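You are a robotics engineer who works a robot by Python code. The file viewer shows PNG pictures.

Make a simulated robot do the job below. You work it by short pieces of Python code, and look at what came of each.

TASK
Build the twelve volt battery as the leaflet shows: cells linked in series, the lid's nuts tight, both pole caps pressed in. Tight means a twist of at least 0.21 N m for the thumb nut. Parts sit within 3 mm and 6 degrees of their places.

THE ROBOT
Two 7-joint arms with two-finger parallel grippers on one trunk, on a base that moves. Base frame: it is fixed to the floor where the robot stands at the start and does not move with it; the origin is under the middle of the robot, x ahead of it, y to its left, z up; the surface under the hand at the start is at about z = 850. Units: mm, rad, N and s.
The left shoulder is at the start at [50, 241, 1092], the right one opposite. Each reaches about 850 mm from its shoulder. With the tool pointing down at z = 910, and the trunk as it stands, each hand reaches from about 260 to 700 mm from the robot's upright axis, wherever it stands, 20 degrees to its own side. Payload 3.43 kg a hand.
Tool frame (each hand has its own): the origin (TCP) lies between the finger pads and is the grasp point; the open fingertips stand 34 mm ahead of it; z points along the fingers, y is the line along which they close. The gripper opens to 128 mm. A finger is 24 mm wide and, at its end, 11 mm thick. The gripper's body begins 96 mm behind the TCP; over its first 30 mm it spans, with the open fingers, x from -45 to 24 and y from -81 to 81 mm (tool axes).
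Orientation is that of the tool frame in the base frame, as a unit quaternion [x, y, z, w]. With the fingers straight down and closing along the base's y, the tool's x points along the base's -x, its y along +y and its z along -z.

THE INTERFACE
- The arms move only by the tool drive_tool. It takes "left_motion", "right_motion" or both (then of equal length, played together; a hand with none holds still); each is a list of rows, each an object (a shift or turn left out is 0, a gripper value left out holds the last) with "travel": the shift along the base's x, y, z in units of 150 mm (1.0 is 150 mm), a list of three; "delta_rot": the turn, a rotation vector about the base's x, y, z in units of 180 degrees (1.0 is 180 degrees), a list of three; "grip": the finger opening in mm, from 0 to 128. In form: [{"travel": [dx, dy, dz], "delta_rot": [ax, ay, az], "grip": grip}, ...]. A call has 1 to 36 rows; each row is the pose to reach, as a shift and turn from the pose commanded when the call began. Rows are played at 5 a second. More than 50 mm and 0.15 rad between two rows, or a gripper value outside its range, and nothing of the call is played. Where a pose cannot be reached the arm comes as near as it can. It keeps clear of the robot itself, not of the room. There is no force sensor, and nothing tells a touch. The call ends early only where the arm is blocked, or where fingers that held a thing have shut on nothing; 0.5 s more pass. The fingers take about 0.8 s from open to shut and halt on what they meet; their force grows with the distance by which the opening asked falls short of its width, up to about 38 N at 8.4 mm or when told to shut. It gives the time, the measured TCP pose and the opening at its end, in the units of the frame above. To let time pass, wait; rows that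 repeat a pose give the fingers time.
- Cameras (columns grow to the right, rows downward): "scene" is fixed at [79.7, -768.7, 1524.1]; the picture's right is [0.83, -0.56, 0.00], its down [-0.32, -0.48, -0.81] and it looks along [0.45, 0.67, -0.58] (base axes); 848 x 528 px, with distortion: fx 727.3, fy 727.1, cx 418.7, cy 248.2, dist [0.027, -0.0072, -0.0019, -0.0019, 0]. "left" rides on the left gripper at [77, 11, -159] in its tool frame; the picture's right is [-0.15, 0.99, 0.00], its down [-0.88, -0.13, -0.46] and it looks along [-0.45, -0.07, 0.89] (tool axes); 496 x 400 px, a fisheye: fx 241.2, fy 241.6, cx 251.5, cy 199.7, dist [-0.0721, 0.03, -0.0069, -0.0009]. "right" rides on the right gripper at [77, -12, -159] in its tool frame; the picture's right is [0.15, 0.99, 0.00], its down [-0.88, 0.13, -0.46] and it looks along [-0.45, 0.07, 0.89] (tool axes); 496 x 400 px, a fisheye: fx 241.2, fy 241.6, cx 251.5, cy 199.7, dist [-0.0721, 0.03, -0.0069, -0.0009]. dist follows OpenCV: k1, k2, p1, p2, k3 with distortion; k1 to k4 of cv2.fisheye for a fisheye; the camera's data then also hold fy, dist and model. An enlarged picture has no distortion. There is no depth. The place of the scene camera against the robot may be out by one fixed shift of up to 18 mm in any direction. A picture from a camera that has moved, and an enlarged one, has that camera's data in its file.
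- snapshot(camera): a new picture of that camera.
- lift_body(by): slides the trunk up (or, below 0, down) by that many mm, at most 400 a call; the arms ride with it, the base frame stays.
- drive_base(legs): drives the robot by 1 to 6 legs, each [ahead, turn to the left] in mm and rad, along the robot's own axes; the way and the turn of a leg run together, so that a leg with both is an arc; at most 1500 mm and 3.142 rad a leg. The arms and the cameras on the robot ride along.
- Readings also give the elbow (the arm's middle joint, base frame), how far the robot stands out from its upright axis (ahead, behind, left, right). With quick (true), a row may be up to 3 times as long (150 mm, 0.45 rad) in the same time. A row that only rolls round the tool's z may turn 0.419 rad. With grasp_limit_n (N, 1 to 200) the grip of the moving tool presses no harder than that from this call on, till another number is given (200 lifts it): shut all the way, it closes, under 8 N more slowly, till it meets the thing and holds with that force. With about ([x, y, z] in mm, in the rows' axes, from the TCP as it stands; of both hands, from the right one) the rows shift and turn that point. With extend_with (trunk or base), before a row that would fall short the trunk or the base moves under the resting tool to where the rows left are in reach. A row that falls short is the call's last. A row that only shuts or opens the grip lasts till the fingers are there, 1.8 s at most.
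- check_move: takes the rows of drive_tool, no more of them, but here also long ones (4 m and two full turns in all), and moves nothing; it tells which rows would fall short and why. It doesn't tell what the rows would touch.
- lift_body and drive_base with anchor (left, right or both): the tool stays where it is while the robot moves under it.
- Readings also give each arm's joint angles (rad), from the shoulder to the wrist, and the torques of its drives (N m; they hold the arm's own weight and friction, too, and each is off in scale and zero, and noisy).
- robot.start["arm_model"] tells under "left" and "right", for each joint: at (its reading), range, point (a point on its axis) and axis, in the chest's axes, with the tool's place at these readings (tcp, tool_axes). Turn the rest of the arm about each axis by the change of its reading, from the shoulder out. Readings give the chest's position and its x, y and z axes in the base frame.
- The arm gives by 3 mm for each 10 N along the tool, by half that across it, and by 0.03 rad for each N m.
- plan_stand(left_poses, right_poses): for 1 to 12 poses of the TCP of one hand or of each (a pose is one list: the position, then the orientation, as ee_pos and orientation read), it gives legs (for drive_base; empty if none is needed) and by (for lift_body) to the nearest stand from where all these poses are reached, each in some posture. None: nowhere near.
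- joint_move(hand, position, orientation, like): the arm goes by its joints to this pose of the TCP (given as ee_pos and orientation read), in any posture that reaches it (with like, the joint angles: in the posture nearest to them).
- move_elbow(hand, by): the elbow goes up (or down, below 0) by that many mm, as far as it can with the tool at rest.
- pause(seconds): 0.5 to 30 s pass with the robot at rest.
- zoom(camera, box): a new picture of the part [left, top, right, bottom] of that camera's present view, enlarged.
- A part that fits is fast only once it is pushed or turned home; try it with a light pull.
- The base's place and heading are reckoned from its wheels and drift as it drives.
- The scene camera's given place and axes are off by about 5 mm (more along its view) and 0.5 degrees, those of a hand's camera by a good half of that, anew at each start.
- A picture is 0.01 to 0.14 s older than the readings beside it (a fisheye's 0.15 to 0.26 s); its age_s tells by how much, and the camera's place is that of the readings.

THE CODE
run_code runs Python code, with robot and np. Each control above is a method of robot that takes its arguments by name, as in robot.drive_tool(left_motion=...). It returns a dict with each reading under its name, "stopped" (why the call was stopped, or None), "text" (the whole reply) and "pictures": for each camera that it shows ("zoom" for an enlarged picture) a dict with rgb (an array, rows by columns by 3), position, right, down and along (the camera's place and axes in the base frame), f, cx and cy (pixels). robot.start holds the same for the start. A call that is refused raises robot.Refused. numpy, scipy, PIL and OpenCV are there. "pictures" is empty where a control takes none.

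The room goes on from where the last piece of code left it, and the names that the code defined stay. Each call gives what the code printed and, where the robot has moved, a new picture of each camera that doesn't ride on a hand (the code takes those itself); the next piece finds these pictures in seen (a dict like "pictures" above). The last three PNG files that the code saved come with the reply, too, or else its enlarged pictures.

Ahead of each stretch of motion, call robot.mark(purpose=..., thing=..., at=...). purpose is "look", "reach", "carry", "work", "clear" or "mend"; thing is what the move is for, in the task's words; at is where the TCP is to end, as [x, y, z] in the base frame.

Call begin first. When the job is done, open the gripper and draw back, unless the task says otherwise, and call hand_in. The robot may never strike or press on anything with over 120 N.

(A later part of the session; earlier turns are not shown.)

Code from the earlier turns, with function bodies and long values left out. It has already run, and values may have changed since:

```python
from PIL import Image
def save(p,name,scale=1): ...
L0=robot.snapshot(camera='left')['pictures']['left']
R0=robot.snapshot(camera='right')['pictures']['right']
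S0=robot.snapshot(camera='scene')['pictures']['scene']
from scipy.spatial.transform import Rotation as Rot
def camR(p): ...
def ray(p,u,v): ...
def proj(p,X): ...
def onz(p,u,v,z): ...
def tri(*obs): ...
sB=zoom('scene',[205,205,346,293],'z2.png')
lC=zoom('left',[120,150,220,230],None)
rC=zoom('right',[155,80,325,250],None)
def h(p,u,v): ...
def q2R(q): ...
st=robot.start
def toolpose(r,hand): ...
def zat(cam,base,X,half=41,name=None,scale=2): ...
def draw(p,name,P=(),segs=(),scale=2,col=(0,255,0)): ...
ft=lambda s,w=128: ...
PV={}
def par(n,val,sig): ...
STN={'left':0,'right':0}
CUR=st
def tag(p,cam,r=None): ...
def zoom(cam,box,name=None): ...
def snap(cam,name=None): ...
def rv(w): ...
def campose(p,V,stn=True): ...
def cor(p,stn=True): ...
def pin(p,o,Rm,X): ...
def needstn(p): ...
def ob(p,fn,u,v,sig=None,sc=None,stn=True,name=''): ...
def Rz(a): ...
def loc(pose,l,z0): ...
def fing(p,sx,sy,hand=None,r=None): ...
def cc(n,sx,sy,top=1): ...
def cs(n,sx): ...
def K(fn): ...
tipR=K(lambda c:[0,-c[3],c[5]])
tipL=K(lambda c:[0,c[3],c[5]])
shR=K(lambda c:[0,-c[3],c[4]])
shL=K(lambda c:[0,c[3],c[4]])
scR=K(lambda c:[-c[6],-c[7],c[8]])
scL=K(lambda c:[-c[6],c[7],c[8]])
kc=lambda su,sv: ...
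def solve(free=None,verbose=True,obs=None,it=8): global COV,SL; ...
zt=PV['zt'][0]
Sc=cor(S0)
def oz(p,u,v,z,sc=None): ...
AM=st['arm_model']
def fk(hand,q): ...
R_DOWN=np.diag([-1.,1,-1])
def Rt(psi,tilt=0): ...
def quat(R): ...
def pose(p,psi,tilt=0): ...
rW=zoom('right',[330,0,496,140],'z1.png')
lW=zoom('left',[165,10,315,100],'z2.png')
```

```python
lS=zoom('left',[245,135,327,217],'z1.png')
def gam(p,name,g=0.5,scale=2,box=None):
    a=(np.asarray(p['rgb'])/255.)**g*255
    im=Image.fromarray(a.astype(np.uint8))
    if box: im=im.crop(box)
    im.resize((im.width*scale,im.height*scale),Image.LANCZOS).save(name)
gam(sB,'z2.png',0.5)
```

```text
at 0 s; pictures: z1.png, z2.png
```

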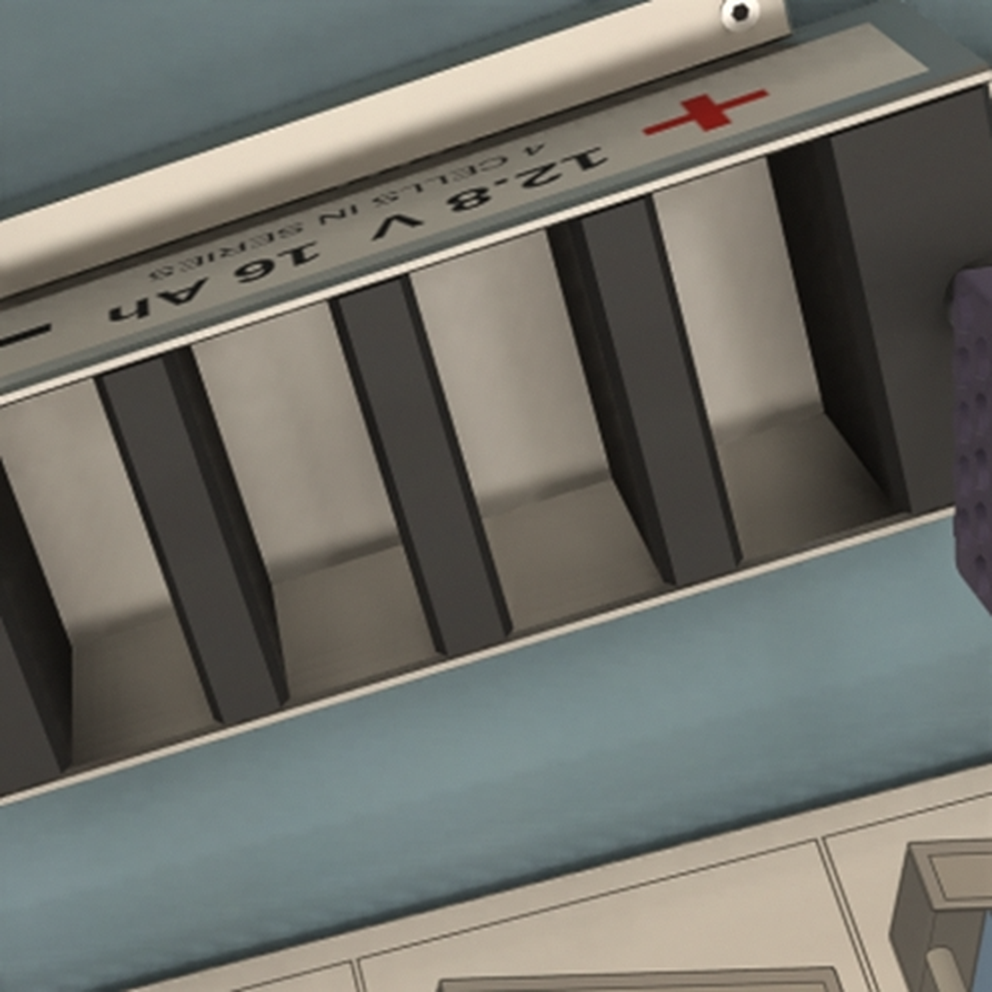

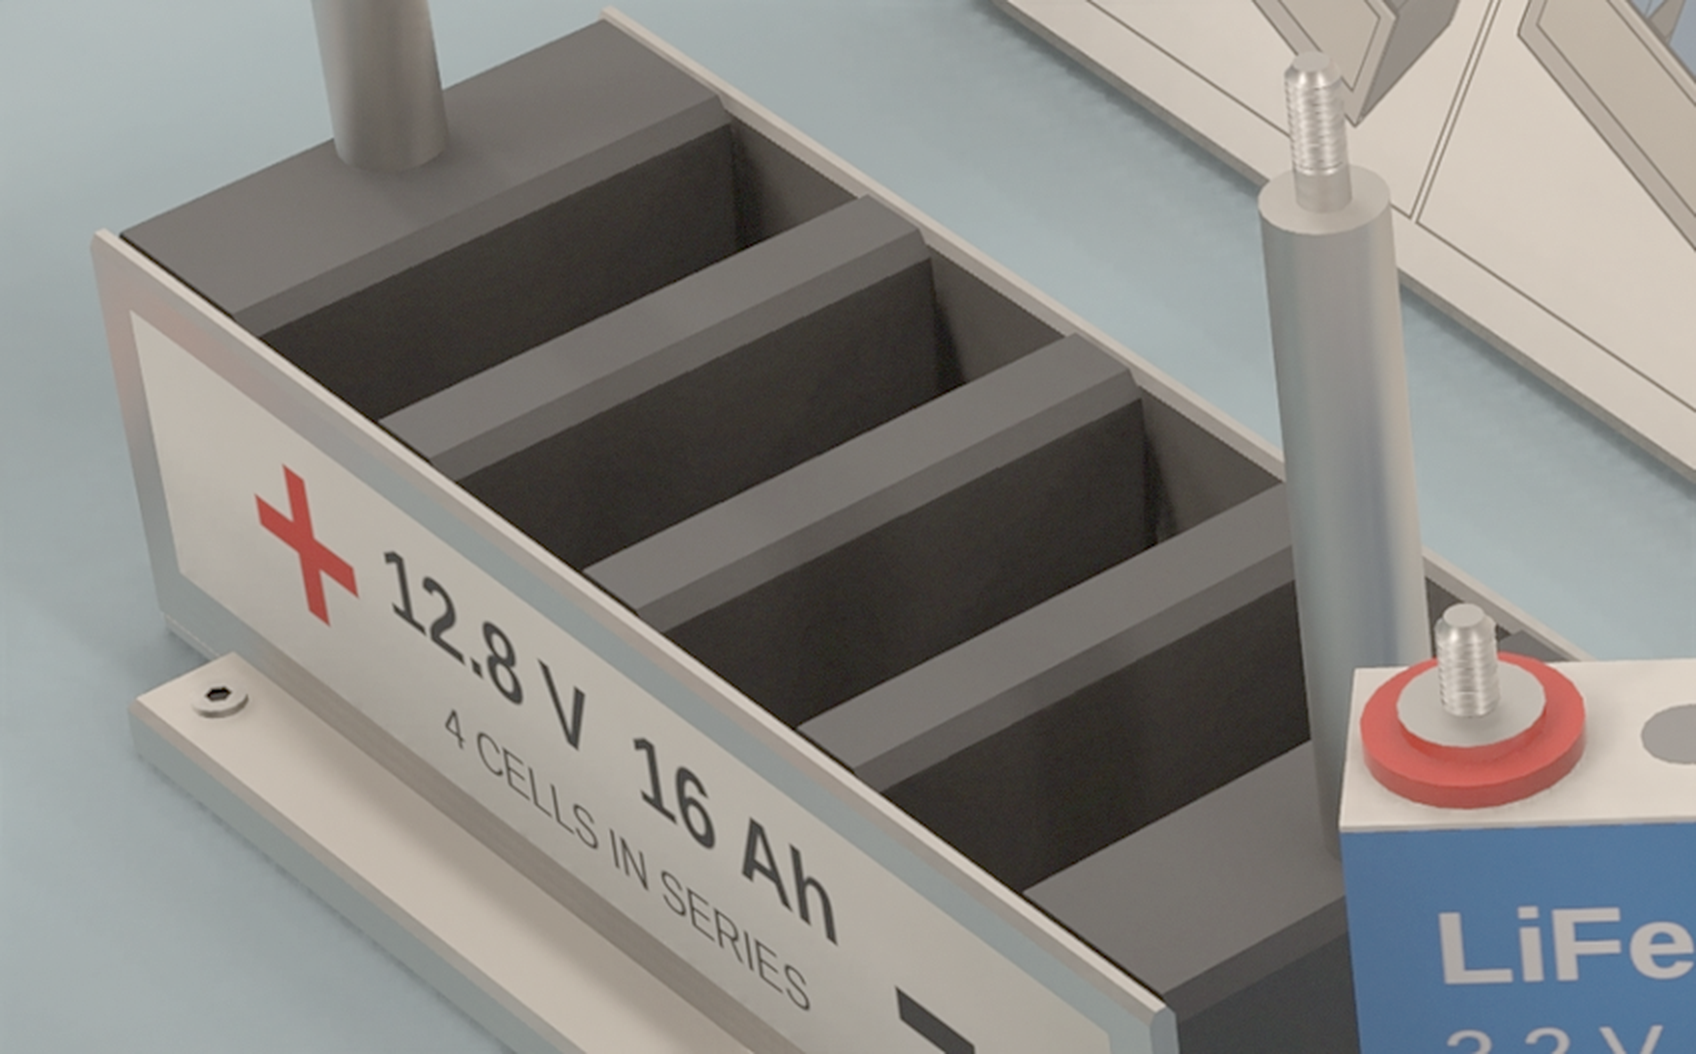

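```python
def incase(X): c=PV['case']; return Rz(-c[2])@(np.array(X)-[c[0],c[1],PV['zt'][0]])
def CASE(u,v,z): return loc(PV['case'],[u,v,z],PV['zt'][0])
for u,v,z in [(62,774,59),(222,726,59),(279,708,59),(445,658,59),(505,640,59),(676,586,59),(738,568,59),(912,514,59),(215,717,56),(288,700,56),(434,650,56),(512,630,56),(742,561,56),(329,301,56),(410,275,56),(95,377,56),(652,196,56)]:
    print((u,v),incase(oz(lS,u,v,zt+z)))
print('waist bolt',tri(h(cor(rW),940,120),h(cor(lW),128,531)))
o,d=ray(cor(lW),250,280);print([o+d*(z-o[2])/d[2] for z in (750,800,850)])
from scipy.interpolate import PchipInterpolator
# commanded state: position, psi (deg, unwrapped), tilt, grip
CMD={'left':dict(p=np.array(st['left_ee_pos'],float),psi=0.,tilt=0.,g=128.),'right':dict(p=np.array(st['right_ee_pos'],float),psi=0.,tilt=0.,g=128.)}
def path(hand,wps,v=36,w=7.5,ease=True,n=None):
    # wps: (p,psi,grip[,tilt]) ; smooth path through the waypoints
    c=CMD[hand]; W=[np.r_[c['p'],c['psi'],c['g'],c['tilt']]]
    for x in wps:
        l=W[-1]; x=list(x)+[None]*(4-len(x))
        W.append(np.r_[l[:3] if x[0] is None else np.array(x[0],float), l[3] if x[1] is None else x[1], l[4] if x[2] is None else x[2], l[5] if x[3] is None else x[3]])
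    W=np.array(W)
    cost=lambda D: np.maximum(np.maximum(np.linalg.norm(D[:,:3],axis=1)/v,np.hypot(D[:,3],D[:,5])/w),np.abs(D[:,4])/40)+1e-9
    s=np.r_[0,np.cumsum(cost(np.diff(W,axis=0)))]
    F=PchipInterpolator(s,W)(np.linspace(0,s[-1],600)); S=np.r_[0,np.cumsum(cost(np.diff(F,axis=0)))]
    def wts(n):
        a=np.ones(n)
        if ease and n>=3: a[0]=.5;a[-1]=.4
        if ease and n>=6: a[1]=.85;a[-2]=.75
        return a
    if n is None:
        n=1
        while wts(n).sum()<S[-1]: n+=1
    a=np.cumsum(wts(n)); a=a/a[-1]*S[-1]
    return np.array([np.interp(a,S,F[:,j]) for j in range(6)]).T
def rows(hand,T):
    c=CMD[hand]; R0_=Rt(c['psi'],c['tilt'])
    return [dict(travel=((x[:3]-c['p'])/150).tolist(),delta_rot=(Rot.from_matrix(Rt(x[3],x[5])@R0_.T).as_rotvec()/np.pi).tolist(),grip=float(np.clip(x[4],0,128))) for x in T]
def pad(T,n): return np.vstack([T]+[T[-1:]]*(n-len(T)))
def args(left,right):
    n=max(len(T) for T in (left,right) if T is not None)
    return {hd+'_motion':rows(hd,pad(T,n)) for hd,T in (('left',left),('right',right)) if T is not None}
def check(left=None,right=None):
    r=robot.check_move(**args(left,right)); print(r['text']); return r
def psi_of(R): return np.degrees(np.arctan2(-R[0,1],R[1,1]))
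def report(r,hands=('left','right')):
    for hd in hands:
        t,R=toolpose(r,hd); c=CMD[hd]
        print(hd,'pos',t,'err',t-c['p'],'roterr(deg)',np.degrees(Rot.from_matrix(R@Rt(c['psi'],c['tilt']).T).as_rotvec()),'w',r[hd+'_gripper_width'],'\n   q',r[hd+'_joint angles'],'tau',r[hd+'_joint torques'],'elbow',r[hd+'_elbow'])
    print('clock',r['clock'],'stopped',r['stopped'],'chest',r['chest position'],'base',r['robot x, y, heading'])
def moved(r):
    global CUR
    CUR=r; STN['left']+=1; STN['right']+=1
def go(left=None,right=None,**kw):
    r=robot.drive_tool(**args(left,right),**kw)
    for hd,T in (('left',left),('right',right)):
        if T is not None: CMD[hd]=dict(p=T[-1,:3].copy(),psi=T[-1,3],g=T[-1,4],tilt=T[-1,5])
    moved(r); report(r,[hd for hd,T in (('left',left),('right',right)) if T is not None])
    if r['stopped']: print(r['text'])
    return r
TL=path('left',[([300,260,1150],0,128)],n=14)
TR=path('right',[([440,-315,1060],-15,110),([411,-244,1050],-66,100),([411,-244,975],-66,100),([411,-244,1140],-66,100),([409,30,1140],-79.5,100),([409,30,975],-79.5,100)],v=48,w=8)
print(len(TR));check(TL,TR);
```

```text
(62, 774) [ 35.67 -80.34  59.  ]
(222, 726) [ 35.82 -48.93  59.  ]
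(279, 708) [ 35.7  -37.82  59.  ]
(445, 658) [35.81 -6.02 59.  ]
(505, 640) [35.87  5.33 59.  ]
(676, 586) [35.51 37.39 59.  ]
(738, 568) [35.68 48.8  59.  ]
(912, 514) [35.49 80.54 59.  ]
(215, 717) [ 35.04 -49.91  56.  ]
(288, 700) [ 36.08 -35.98  56.  ]
(434, 650) [35.02 -7.53 56.  ]
(512, 630) [35.76  7.12 56.  ]
(742, 561) [35.98 50.13 56.  ]
(329, 301) [-34.82  -7.13  56.  ]
(410, 275) [-34.74   7.43  56.  ]
(95, 377) [-34.89 -49.97  56.  ]
(652, 196) [-34.73  50.21  56.  ]
waist bolt (array([ 142.76, -109.86,  920.63]), [18.89, 18.89])
[array([120.59,  -6.5 , 750.  ]), array([129.38,  -4.75, 800.  ]), array([138.18,  -2.99, 850.  ])]
24
every row is in reach
at 0 s; pictures: scene
```

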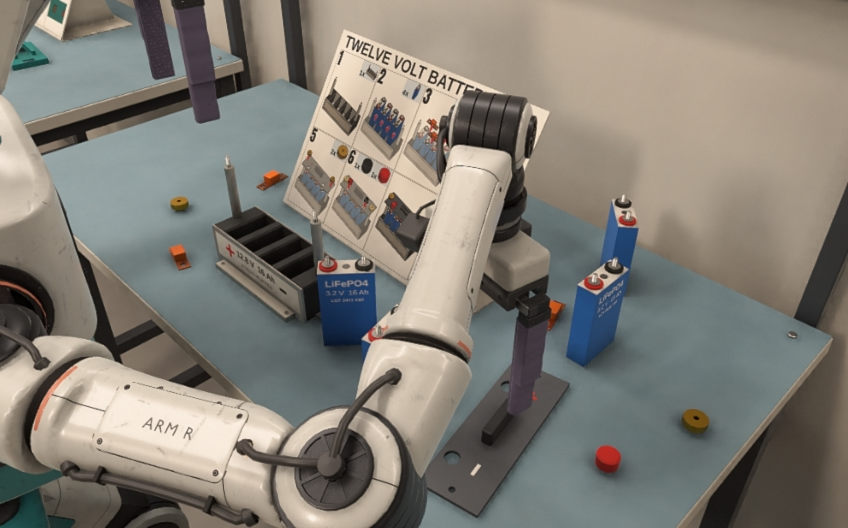

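```python
B=PV['B'];psiB=np.degrees(B[2])-90
robot.mark(purpose='reach',thing='cell',at=[float(B[0]),float(B[1]),972.])
r=robot.lift_body(by=125);moved(r);print(r['text'])
for hd in CMD: CMD[hd]['p']=CMD[hd]['p']+[0,0,125]
report(r)
TL=path('left',[([325,330,1120],0,70)])
TR=path('right',[([B[0]+4,B[1]-10,1075],psiB+8,100),([B[0],B[1],1035],psiB,96)],n=len(TL))
print(len(TL),TR);check(TL,TR);
rW=zoom('right',[330,0,496,140],'z1.png')
```

```text
clock: 2.1
left_ee_pos: [305.2, 3.8, 1332.4]
left_orientation: [-0.001, 1.0, 0.0, 0.0]
left_gripper_width: 128.0
left_joint angles: [2.309, 0.157, -1.281, 1.389, -0.848, 2.011, -1.627]
left_joint torques: [6.67, 3.63, 3.85, -3.54, -0.03, 0.02, -0.16]
left_elbow: [272.8, 272.4, 1430.2]
right_ee_pos: [452.3, -344.5, 1125.3]
right_orientation: [0.0, 1.0, 0.0, 0.0]
right_gripper_width: 127.9
right_joint angles: [1.616, 1.021, -1.164, 1.667, -1.499, 2.011, -2.475]
right_joint torques: [11.0, -0.97, 5.29, -0.49, 0.09, 0.19, 0.02]
right_elbow: [226.6, -496.6, 1231.1]
trunk travel left (down, up): [-388.0, 13.0]
robot x, y, heading: [2.4, -0.4, 0.004]
stands out: [500.0, 280.0, 337.0, 565.0]
chest position: [1.0, -0.1, 1215.2]
chest axes: [[1.0, 0.0, -0.0001], [0.0, 1.0, 0.0001], [0.0001, -0.0001, 1.0]]
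left pos [ 305.2    3.8 1332.4] err [-0.8 -1.1 -0.5] roterr(deg) [0.   0.   0.11] w 128.0 
   q [2.309, 0.157, -1.281, 1.389, -0.848, 2.011, -1.627] tau [6.67, 3.63, 3.85, -3.54, -0.03, 0.02, -0.16] elbow [272.8, 272.4, 1430.2]
right pos [ 452.3 -344.5 1125.3] err [-0.5  0.2 -0.3] roterr(deg) [0. 0. 0.] w 127.9 
   q [1.616, 1.021, -1.164, 1.667, -1.499, 2.011, -2.475] tau [11.0, -0.97, 5.29, -0.49, 0.09, 0.19, 0.02] elbow [226.6, -496.6, 1231.1]
clock 2.1 stopped None chest [1.0, -0.1, 1215.2] base [2.4, -0.4, 0.004]
13 [[ 450.57 -339.44 1125.49   -2.92  126.62    0.  ]
 [ 446.87 -330.66 1124.77   -7.89  124.27    0.  ]
 [ 442.65 -320.62 1123.05  -13.73  121.49    0.  ]
 [ 438.56 -310.86 1120.34  -19.57  118.7     0.  ]
 [ 434.61 -301.4  1116.59  -25.42  115.89    0.  ]
 [ 430.8  -292.22 1111.76  -31.26  113.06    0.  ]
 [ 427.12 -283.33 1105.82  -37.1   110.22    0.  ]
 [ 423.57 -274.7  1098.72  -42.94  107.37    0.  ]
 [ 420.14 -266.32 1090.43  -48.79  104.5     0.  ]
 [ 416.84 -258.2  1080.92  -54.63  101.63    0.  ]
 [ 413.68 -250.39 1066.43  -60.47   98.74    0.  ]
 [ 411.9  -245.93 1045.96  -64.08   96.93    0.  ]
 [ 411.02 -243.71 1035.    -65.93   96.      0.  ]]
every row is in reach
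at 2 s; pictures: scene, z1.png
```

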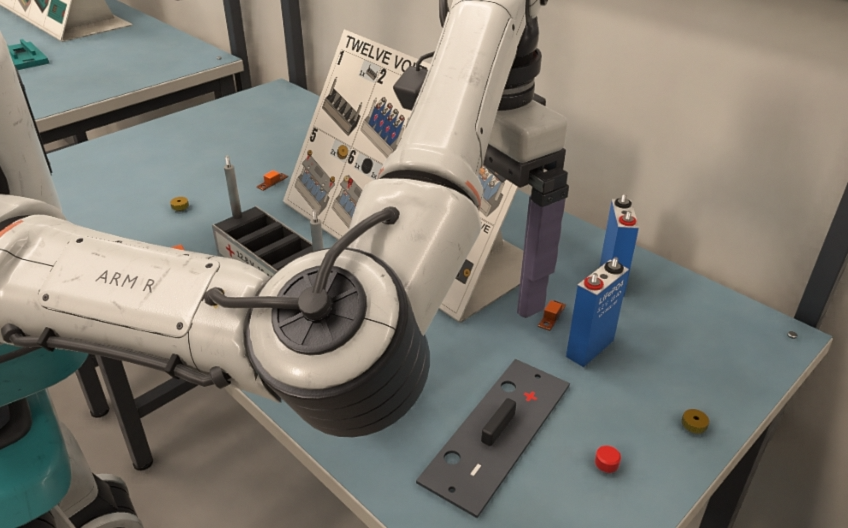

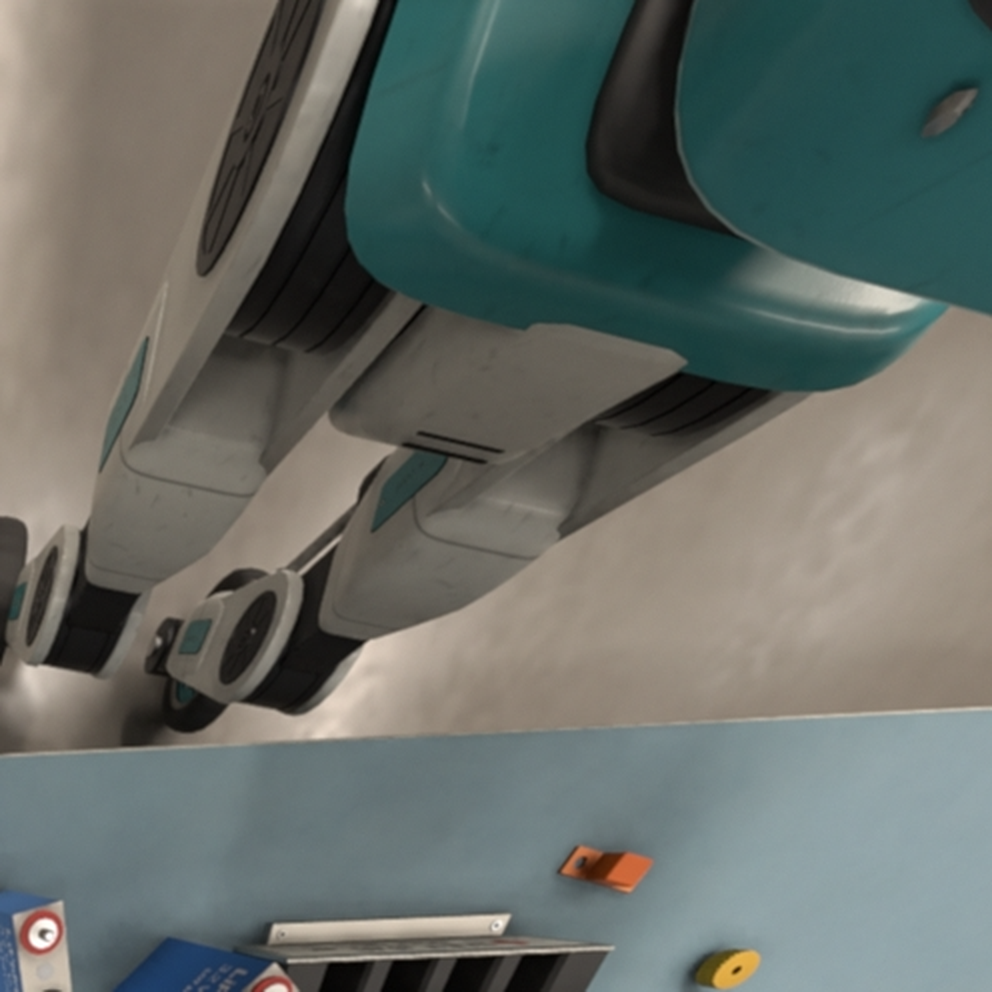

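```python
R1=snap('right','z1.png');L1=snap('left','z2.png')
sK=zoom('scene',[430,160,600,330],'z3.png')
```

```text
at 2 s; pictures: z1.png, z2.png, z3.png
```

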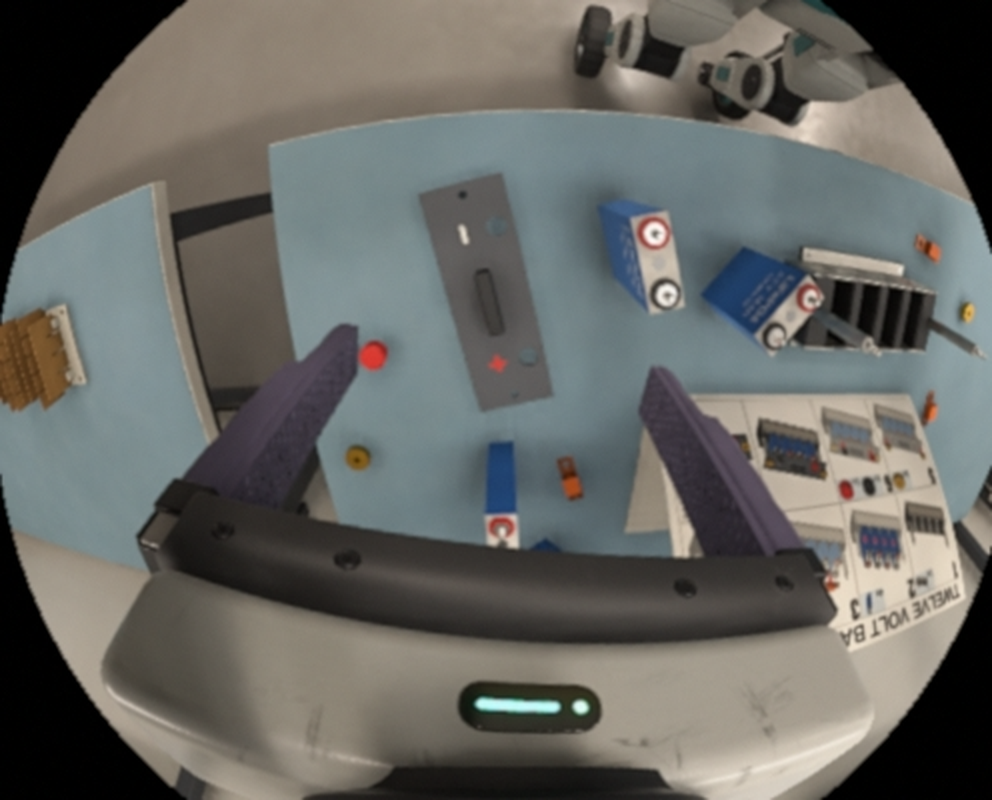

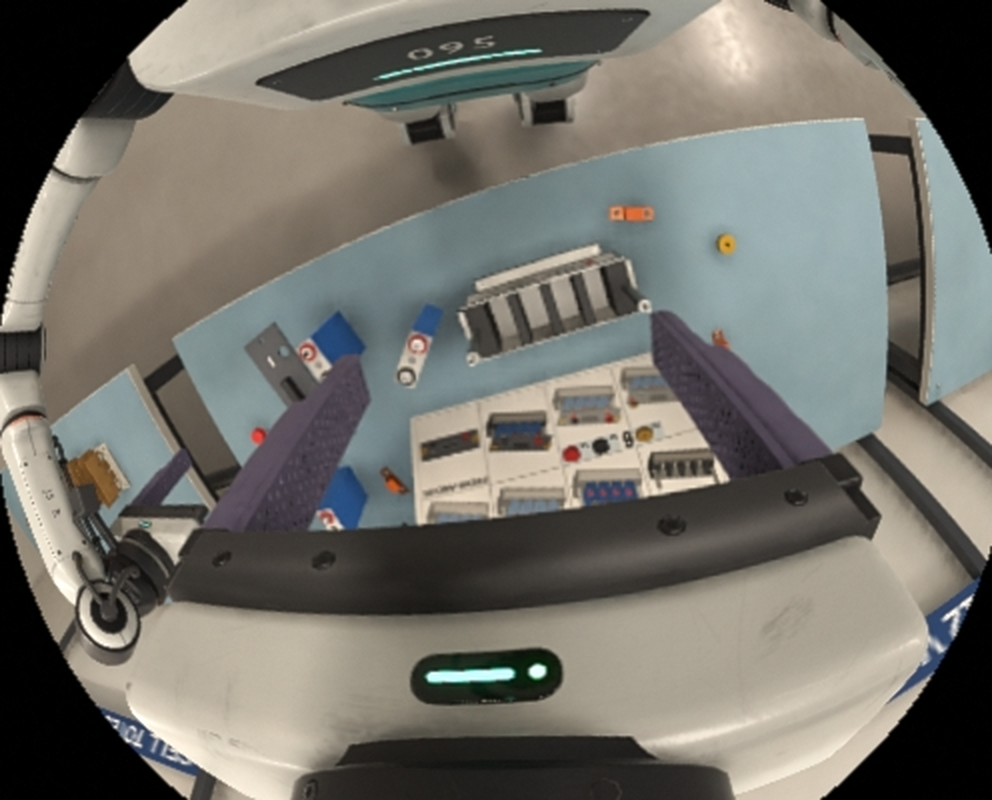

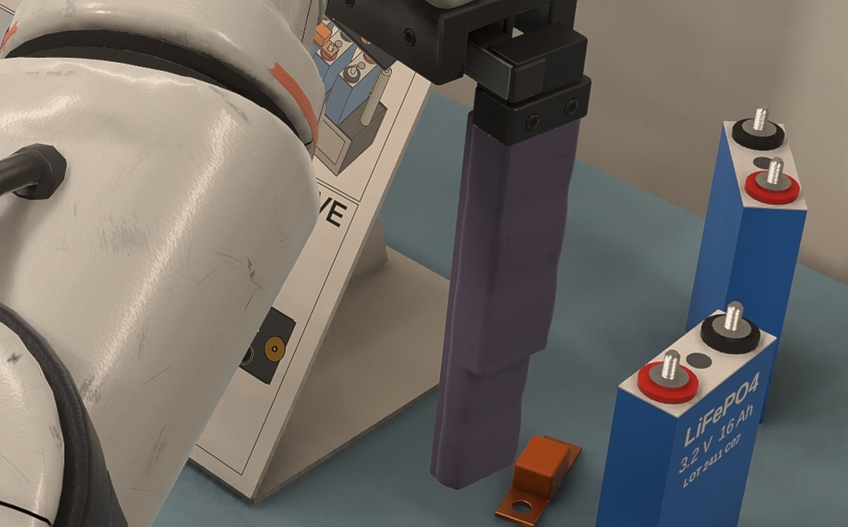

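```python
def zx(cam,X,half=41,name=None,base=None):
    base=cor(base or snap(cam))
    u,v=proj(base,X)[0]
    if cam=='scene':
        hw=half*848/496; hh=hw*528/848; u=np.clip(u,hw,848-hw); v=np.clip(v,hh,528-hh); box=[u-hw,v-hh,u+hw,v+hh]
    else: box=[max(u-half,0),max(v-half,0),min(u+half,496),min(v+half,400)]
    return zoom(cam,[int(round(b)) for b in box],name)
r1a=zx('right',[411,-244,930],41,'z1.png')
r1b=zx('right',[660,-290,880],41,'z2.png')
l1a=zx('left',CASE(0,0,80),55,'z3.png')
```

```text
at 2 s; pictures: z1.png, z2.png, z3.png
```

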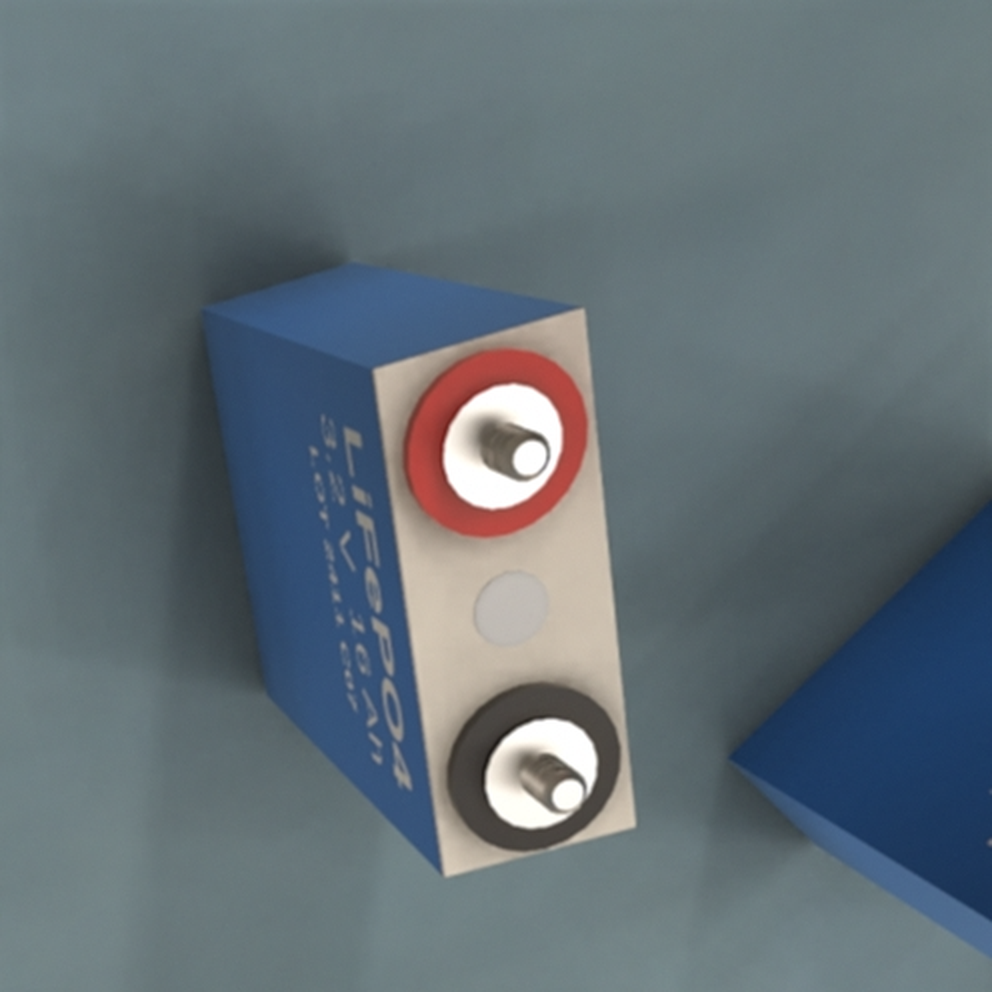

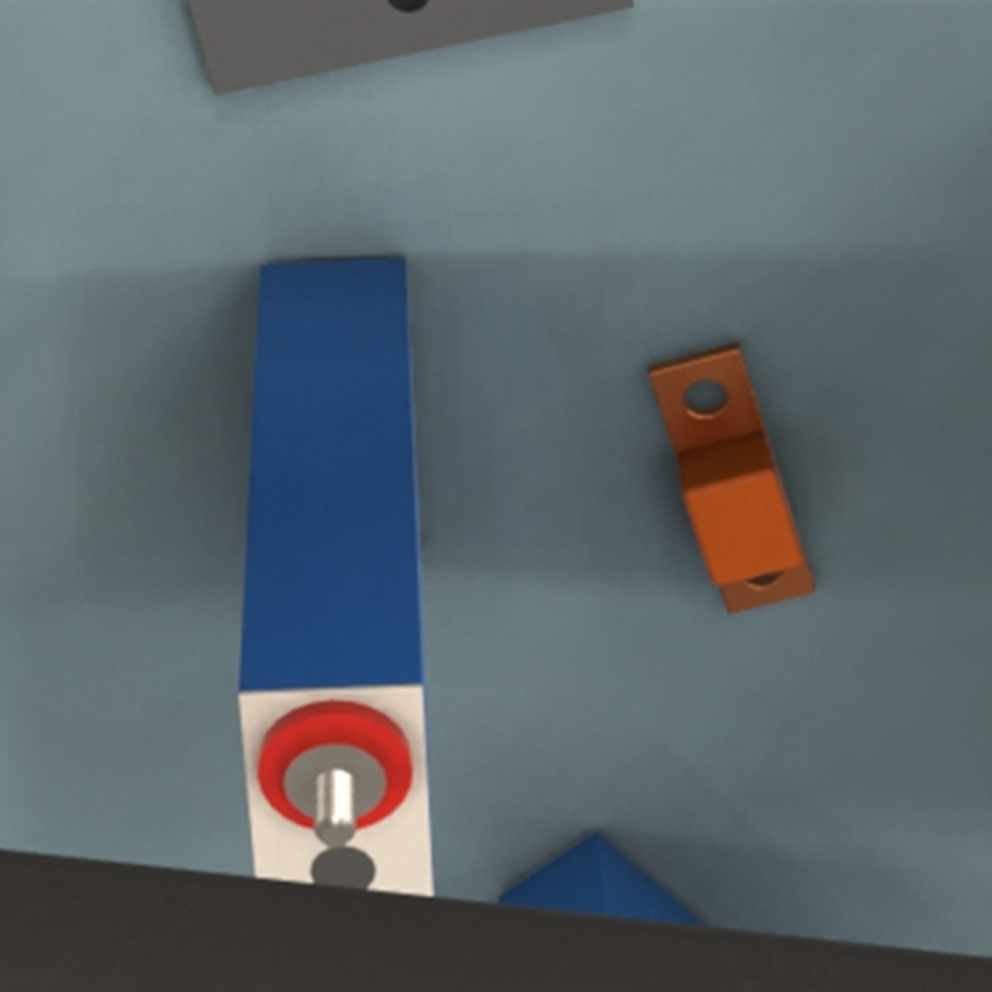

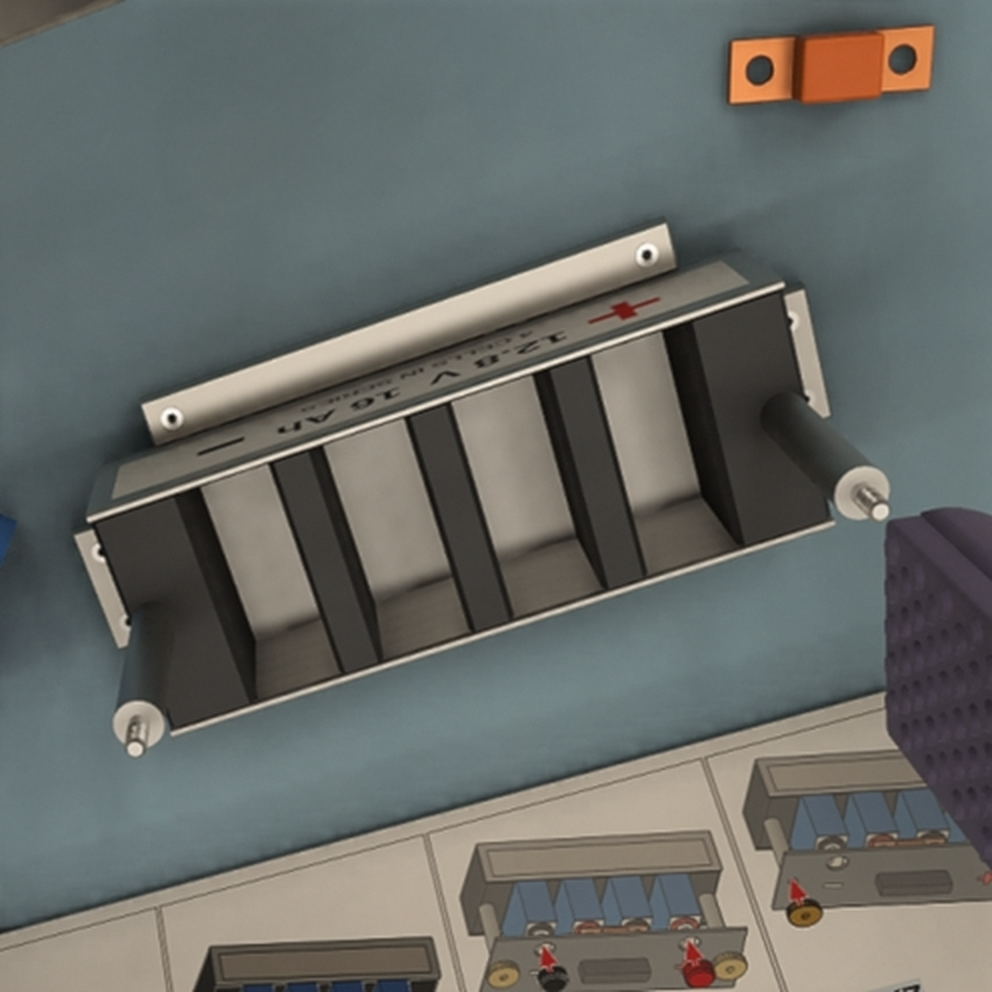

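```python
def obl(p,L,**k):
    for f,u,v in L: ob(p,f,u,v,name='%d,%d'%(u,v),**k)
obl(r1a,[(cs('B',-1),530,457),(cs('B',1),567,795),(cs('B',0),511,608.5),(cc('B',-1,1),584,307),(cc('B',-1,-1),373,368),(cc('B',1,-1),445,877),(cc('B',1,1),636,825),(cc('B',-1,-1,0),204,310),(cc('B',-1,1,0),350,263),(cc('B',1,-1,0),268,693),(cc('A',1,-1,0),729,759)])
obl(r1b,[(cs('C',-1),335,834),(cc('C',-1,-1),239,691),(cc('C',-1,1),422,684),(cc('C',-1,-1,0),260,265),(cc('C',-1,1,0),404,259),(cc('D',-1,1,0),596,832)])
obl(l1a,[(tipR,134.5,748),(tipL,879,512),(shR,138.5,724),(shL,861.5,492.5),(scR,172,418),(scL,647,255),(kc(-1,-1),88,518),(kc(1,-1),172,736),(kc(1,1),834,524),(kc(-1,1),783,282)])
solve()
go(TL,TR)
R2=snap('right','z1.png');L2=snap('left','z2.png')
r2a=zx('right',[411,-244,945],55,'z3.png')
```

```text
cam_scene [12.1572  9.9428 21.9831  0.0069  0.0022  0.    ] +- [0.947 1.077 1.    0.001 0.001 0.001]
cam_left [-3.425   1.7446  0.2818  0.0026 -0.0003  0.0008] +- [0.328 0.427 0.8   0.001 0.001 0.001]
cam_right [-2.5117 -4.1456 -0.1824  0.0016  0.0002  0.0025] +- [0.276 0.385 0.751 0.001 0.001 0.001]
zt [852.0395] +- [0.863]
fing [11.7821  0.9435 33.9624] +- [0.081 0.18  0.648]
cell [ 69.7342  26.7362 118.2084  43.9475 134.1682] +- [0.134 0.094 0.27  0.165 0.297]
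A [ 424.1711 -122.3569   -0.5389] +- [0.299 0.327 0.003]
B [ 410.9554 -243.9269    0.4206] +- [0.286 0.286 0.002]
C [ 671.5257 -313.1536    0.2001] +- [0.53  0.391 0.004]
D [ 799.9878 -227.4077    0.8854] +- [0.739 0.521 0.004]
stn_left0 [ 0.0497 -0.0767 -0.0654  0.0005  0.0003 -0.0004] +- [0.274 0.261 0.273 0.001 0.001 0.001]
stn_right0 [-0.3396  0.1473  0.007  -0.     -0.0002  0.0005] +- [0.245 0.232 0.261 0.001 0.001 0.001]
case [405.3196  51.2522   0.1829] +- [0.349 0.431 0.001]
cs [ 38.1629 107.8382  58.8654 100.0337 143.6494 160.8044  47.4343  78.9621   8.1938] +- [0.13  0.183 0.351 0.182 0.382 0.359 0.193 0.189 0.368]
stn_right1 [ 0.1545 -0.0709 -0.0764 -0.0002 -0.0002 -0.0003] +- [0.246 0.243 0.261 0.001 0.001 0.001]
stn_left1 [ 0.079  -0.0578  0.0828 -0.      0.0001  0.0004] +- [0.281 0.278 0.289 0.001 0.001 0.001]
rms 0.6573042446254239
  big 58 cell 657 55 scene None [ 0.84 -3.25]
left pos [ 323.5  330.6 1118.7] err [-1.5  0.6 -1.3] roterr(deg) [ 0.   -0.11 -0.11] w 71.6 
   q [2.11, 1.344, -1.648, 2.175, -1.208, 1.864, -2.262] tau [4.13, -4.48, 4.71, -1.75, -0.16, 0.03, -0.13] elbow [127.0, 539.7, 1259.7]
right pos [ 411.1 -243.9 1034.1] err [ 0.08 -0.19 -0.9 ] roterr(deg) [-0.16 -0.03 -0.15] w 95.8 
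   q [1.674, 0.979, -1.515, 1.995, -1.461, 1.676, -0.965] tau [9.71, -1.11, 5.24, -0.88, -0.04, 0.14, 0.04] elbow [238.7, -488.1, 1237.9]
clock 5.1 stopped None chest [-0.2, 0.9, 1218.1] base [2.4, -0.4, 0.004]
at 5 s; pictures: scene, z1.png, z2.png, z3.png
```

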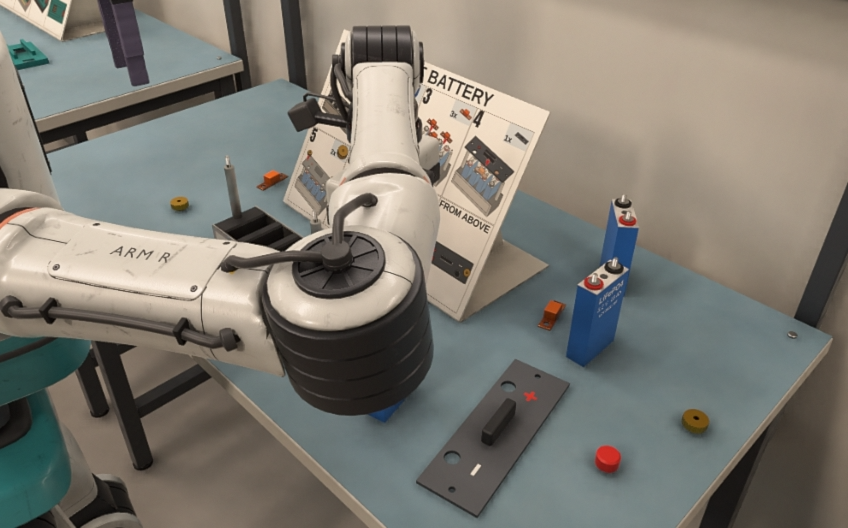

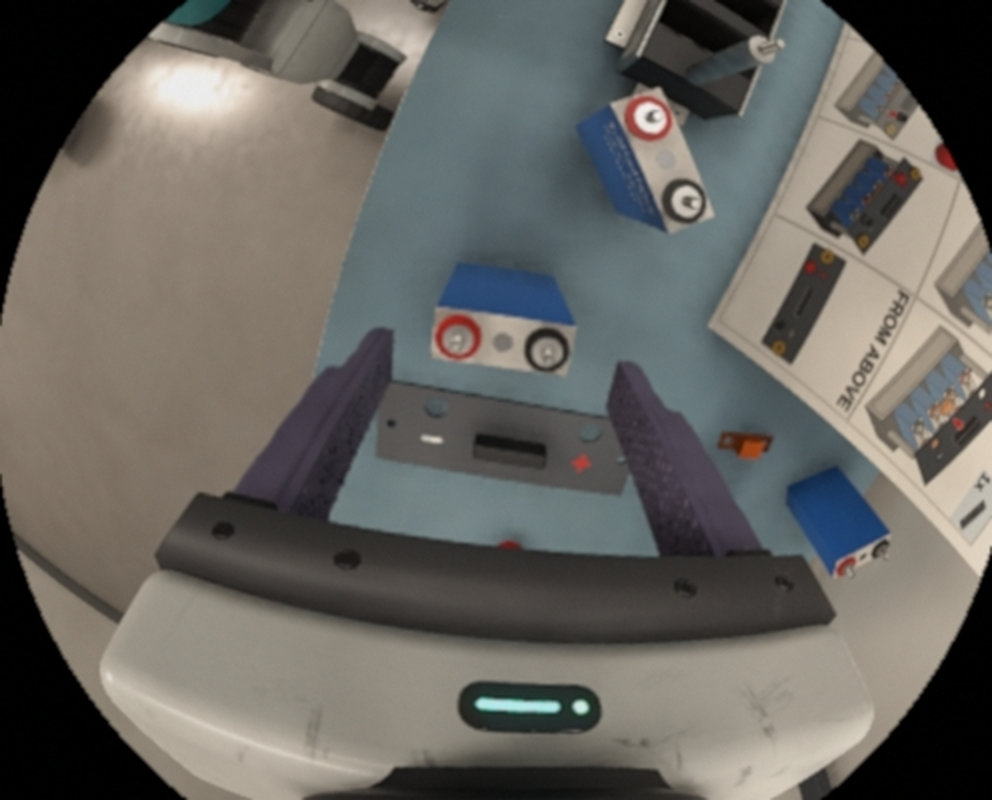

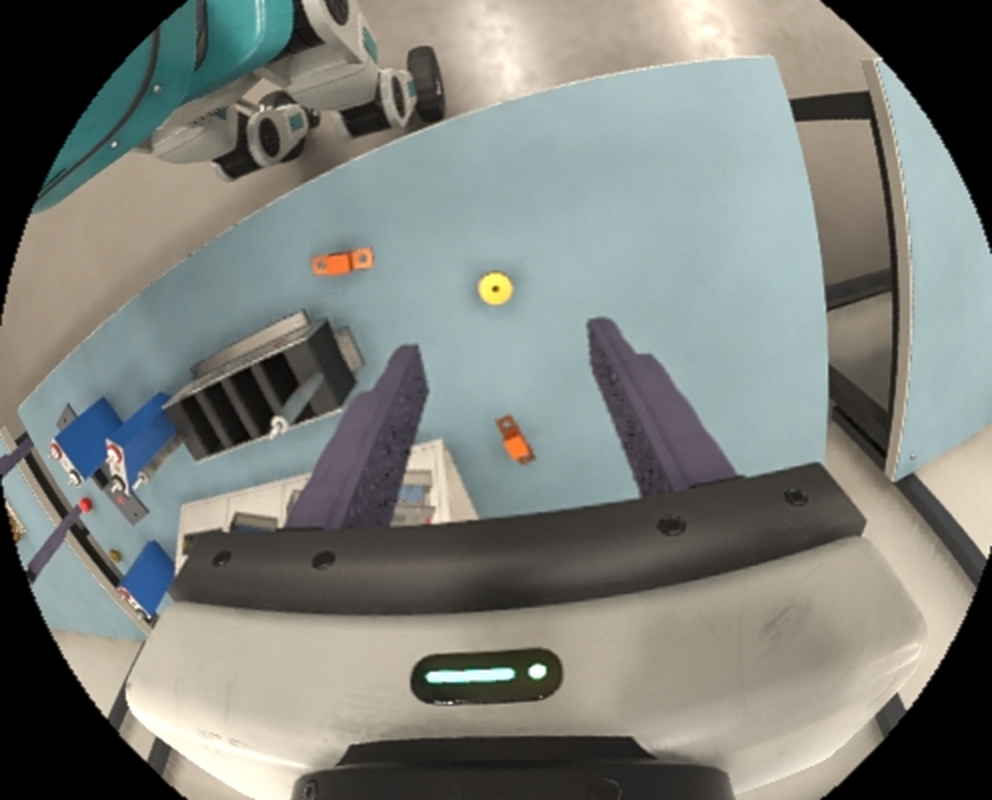

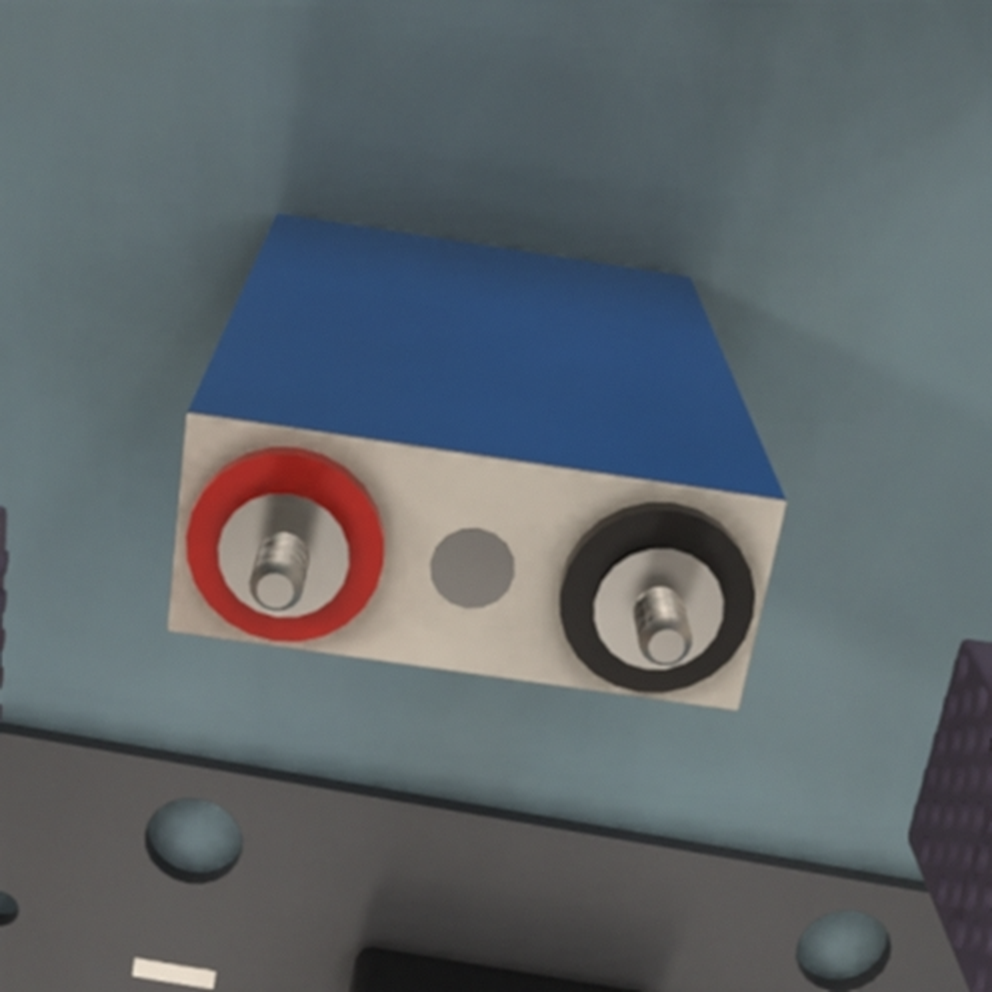

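```python
obl(r2a,[(cs('B',-1),274,590),(cs('B',1),666,645),(cs('B',0),472,568),(cc('B',-1,1),187,411),(cc('B',-1,-1),168,630),(cc('B',1,-1),738,710),(cc('B',1,1),786,500),(cc('B',-1,1,0),278,213),(cc('B',1,1,0),692,277)])
solve(verbose=['cam_right','zt','B','stn_right2'])
zoom('scene',[415,105,530,215],'z1.png')
r2b=zx('right',[415,-90,950],55,'z2.png')
l2a=zx('left',CASE(0,0,80),55,'z3.png')
```

```text
cam_right [-1.8548 -4.0367 -0.8432  0.0018 -0.0018  0.0018] +- [0.251 0.37  0.726 0.001 0.001 0.001]
zt [851.7789] +- [0.819]
B [ 409.8286 -243.6471    0.418 ] +- [0.238 0.222 0.002]
stn_right2 [ 1.3432  1.3151  0.0275 -0.0028  0.0027 -0.0008] +- [0.239 0.234 0.272 0.001 0.001 0.001]
rms 0.7670681488740178
  big 58 cell 657 55 scene None [ 0.87 -3.44]
at 5 s; pictures: z1.png, z2.png, z3.png
```

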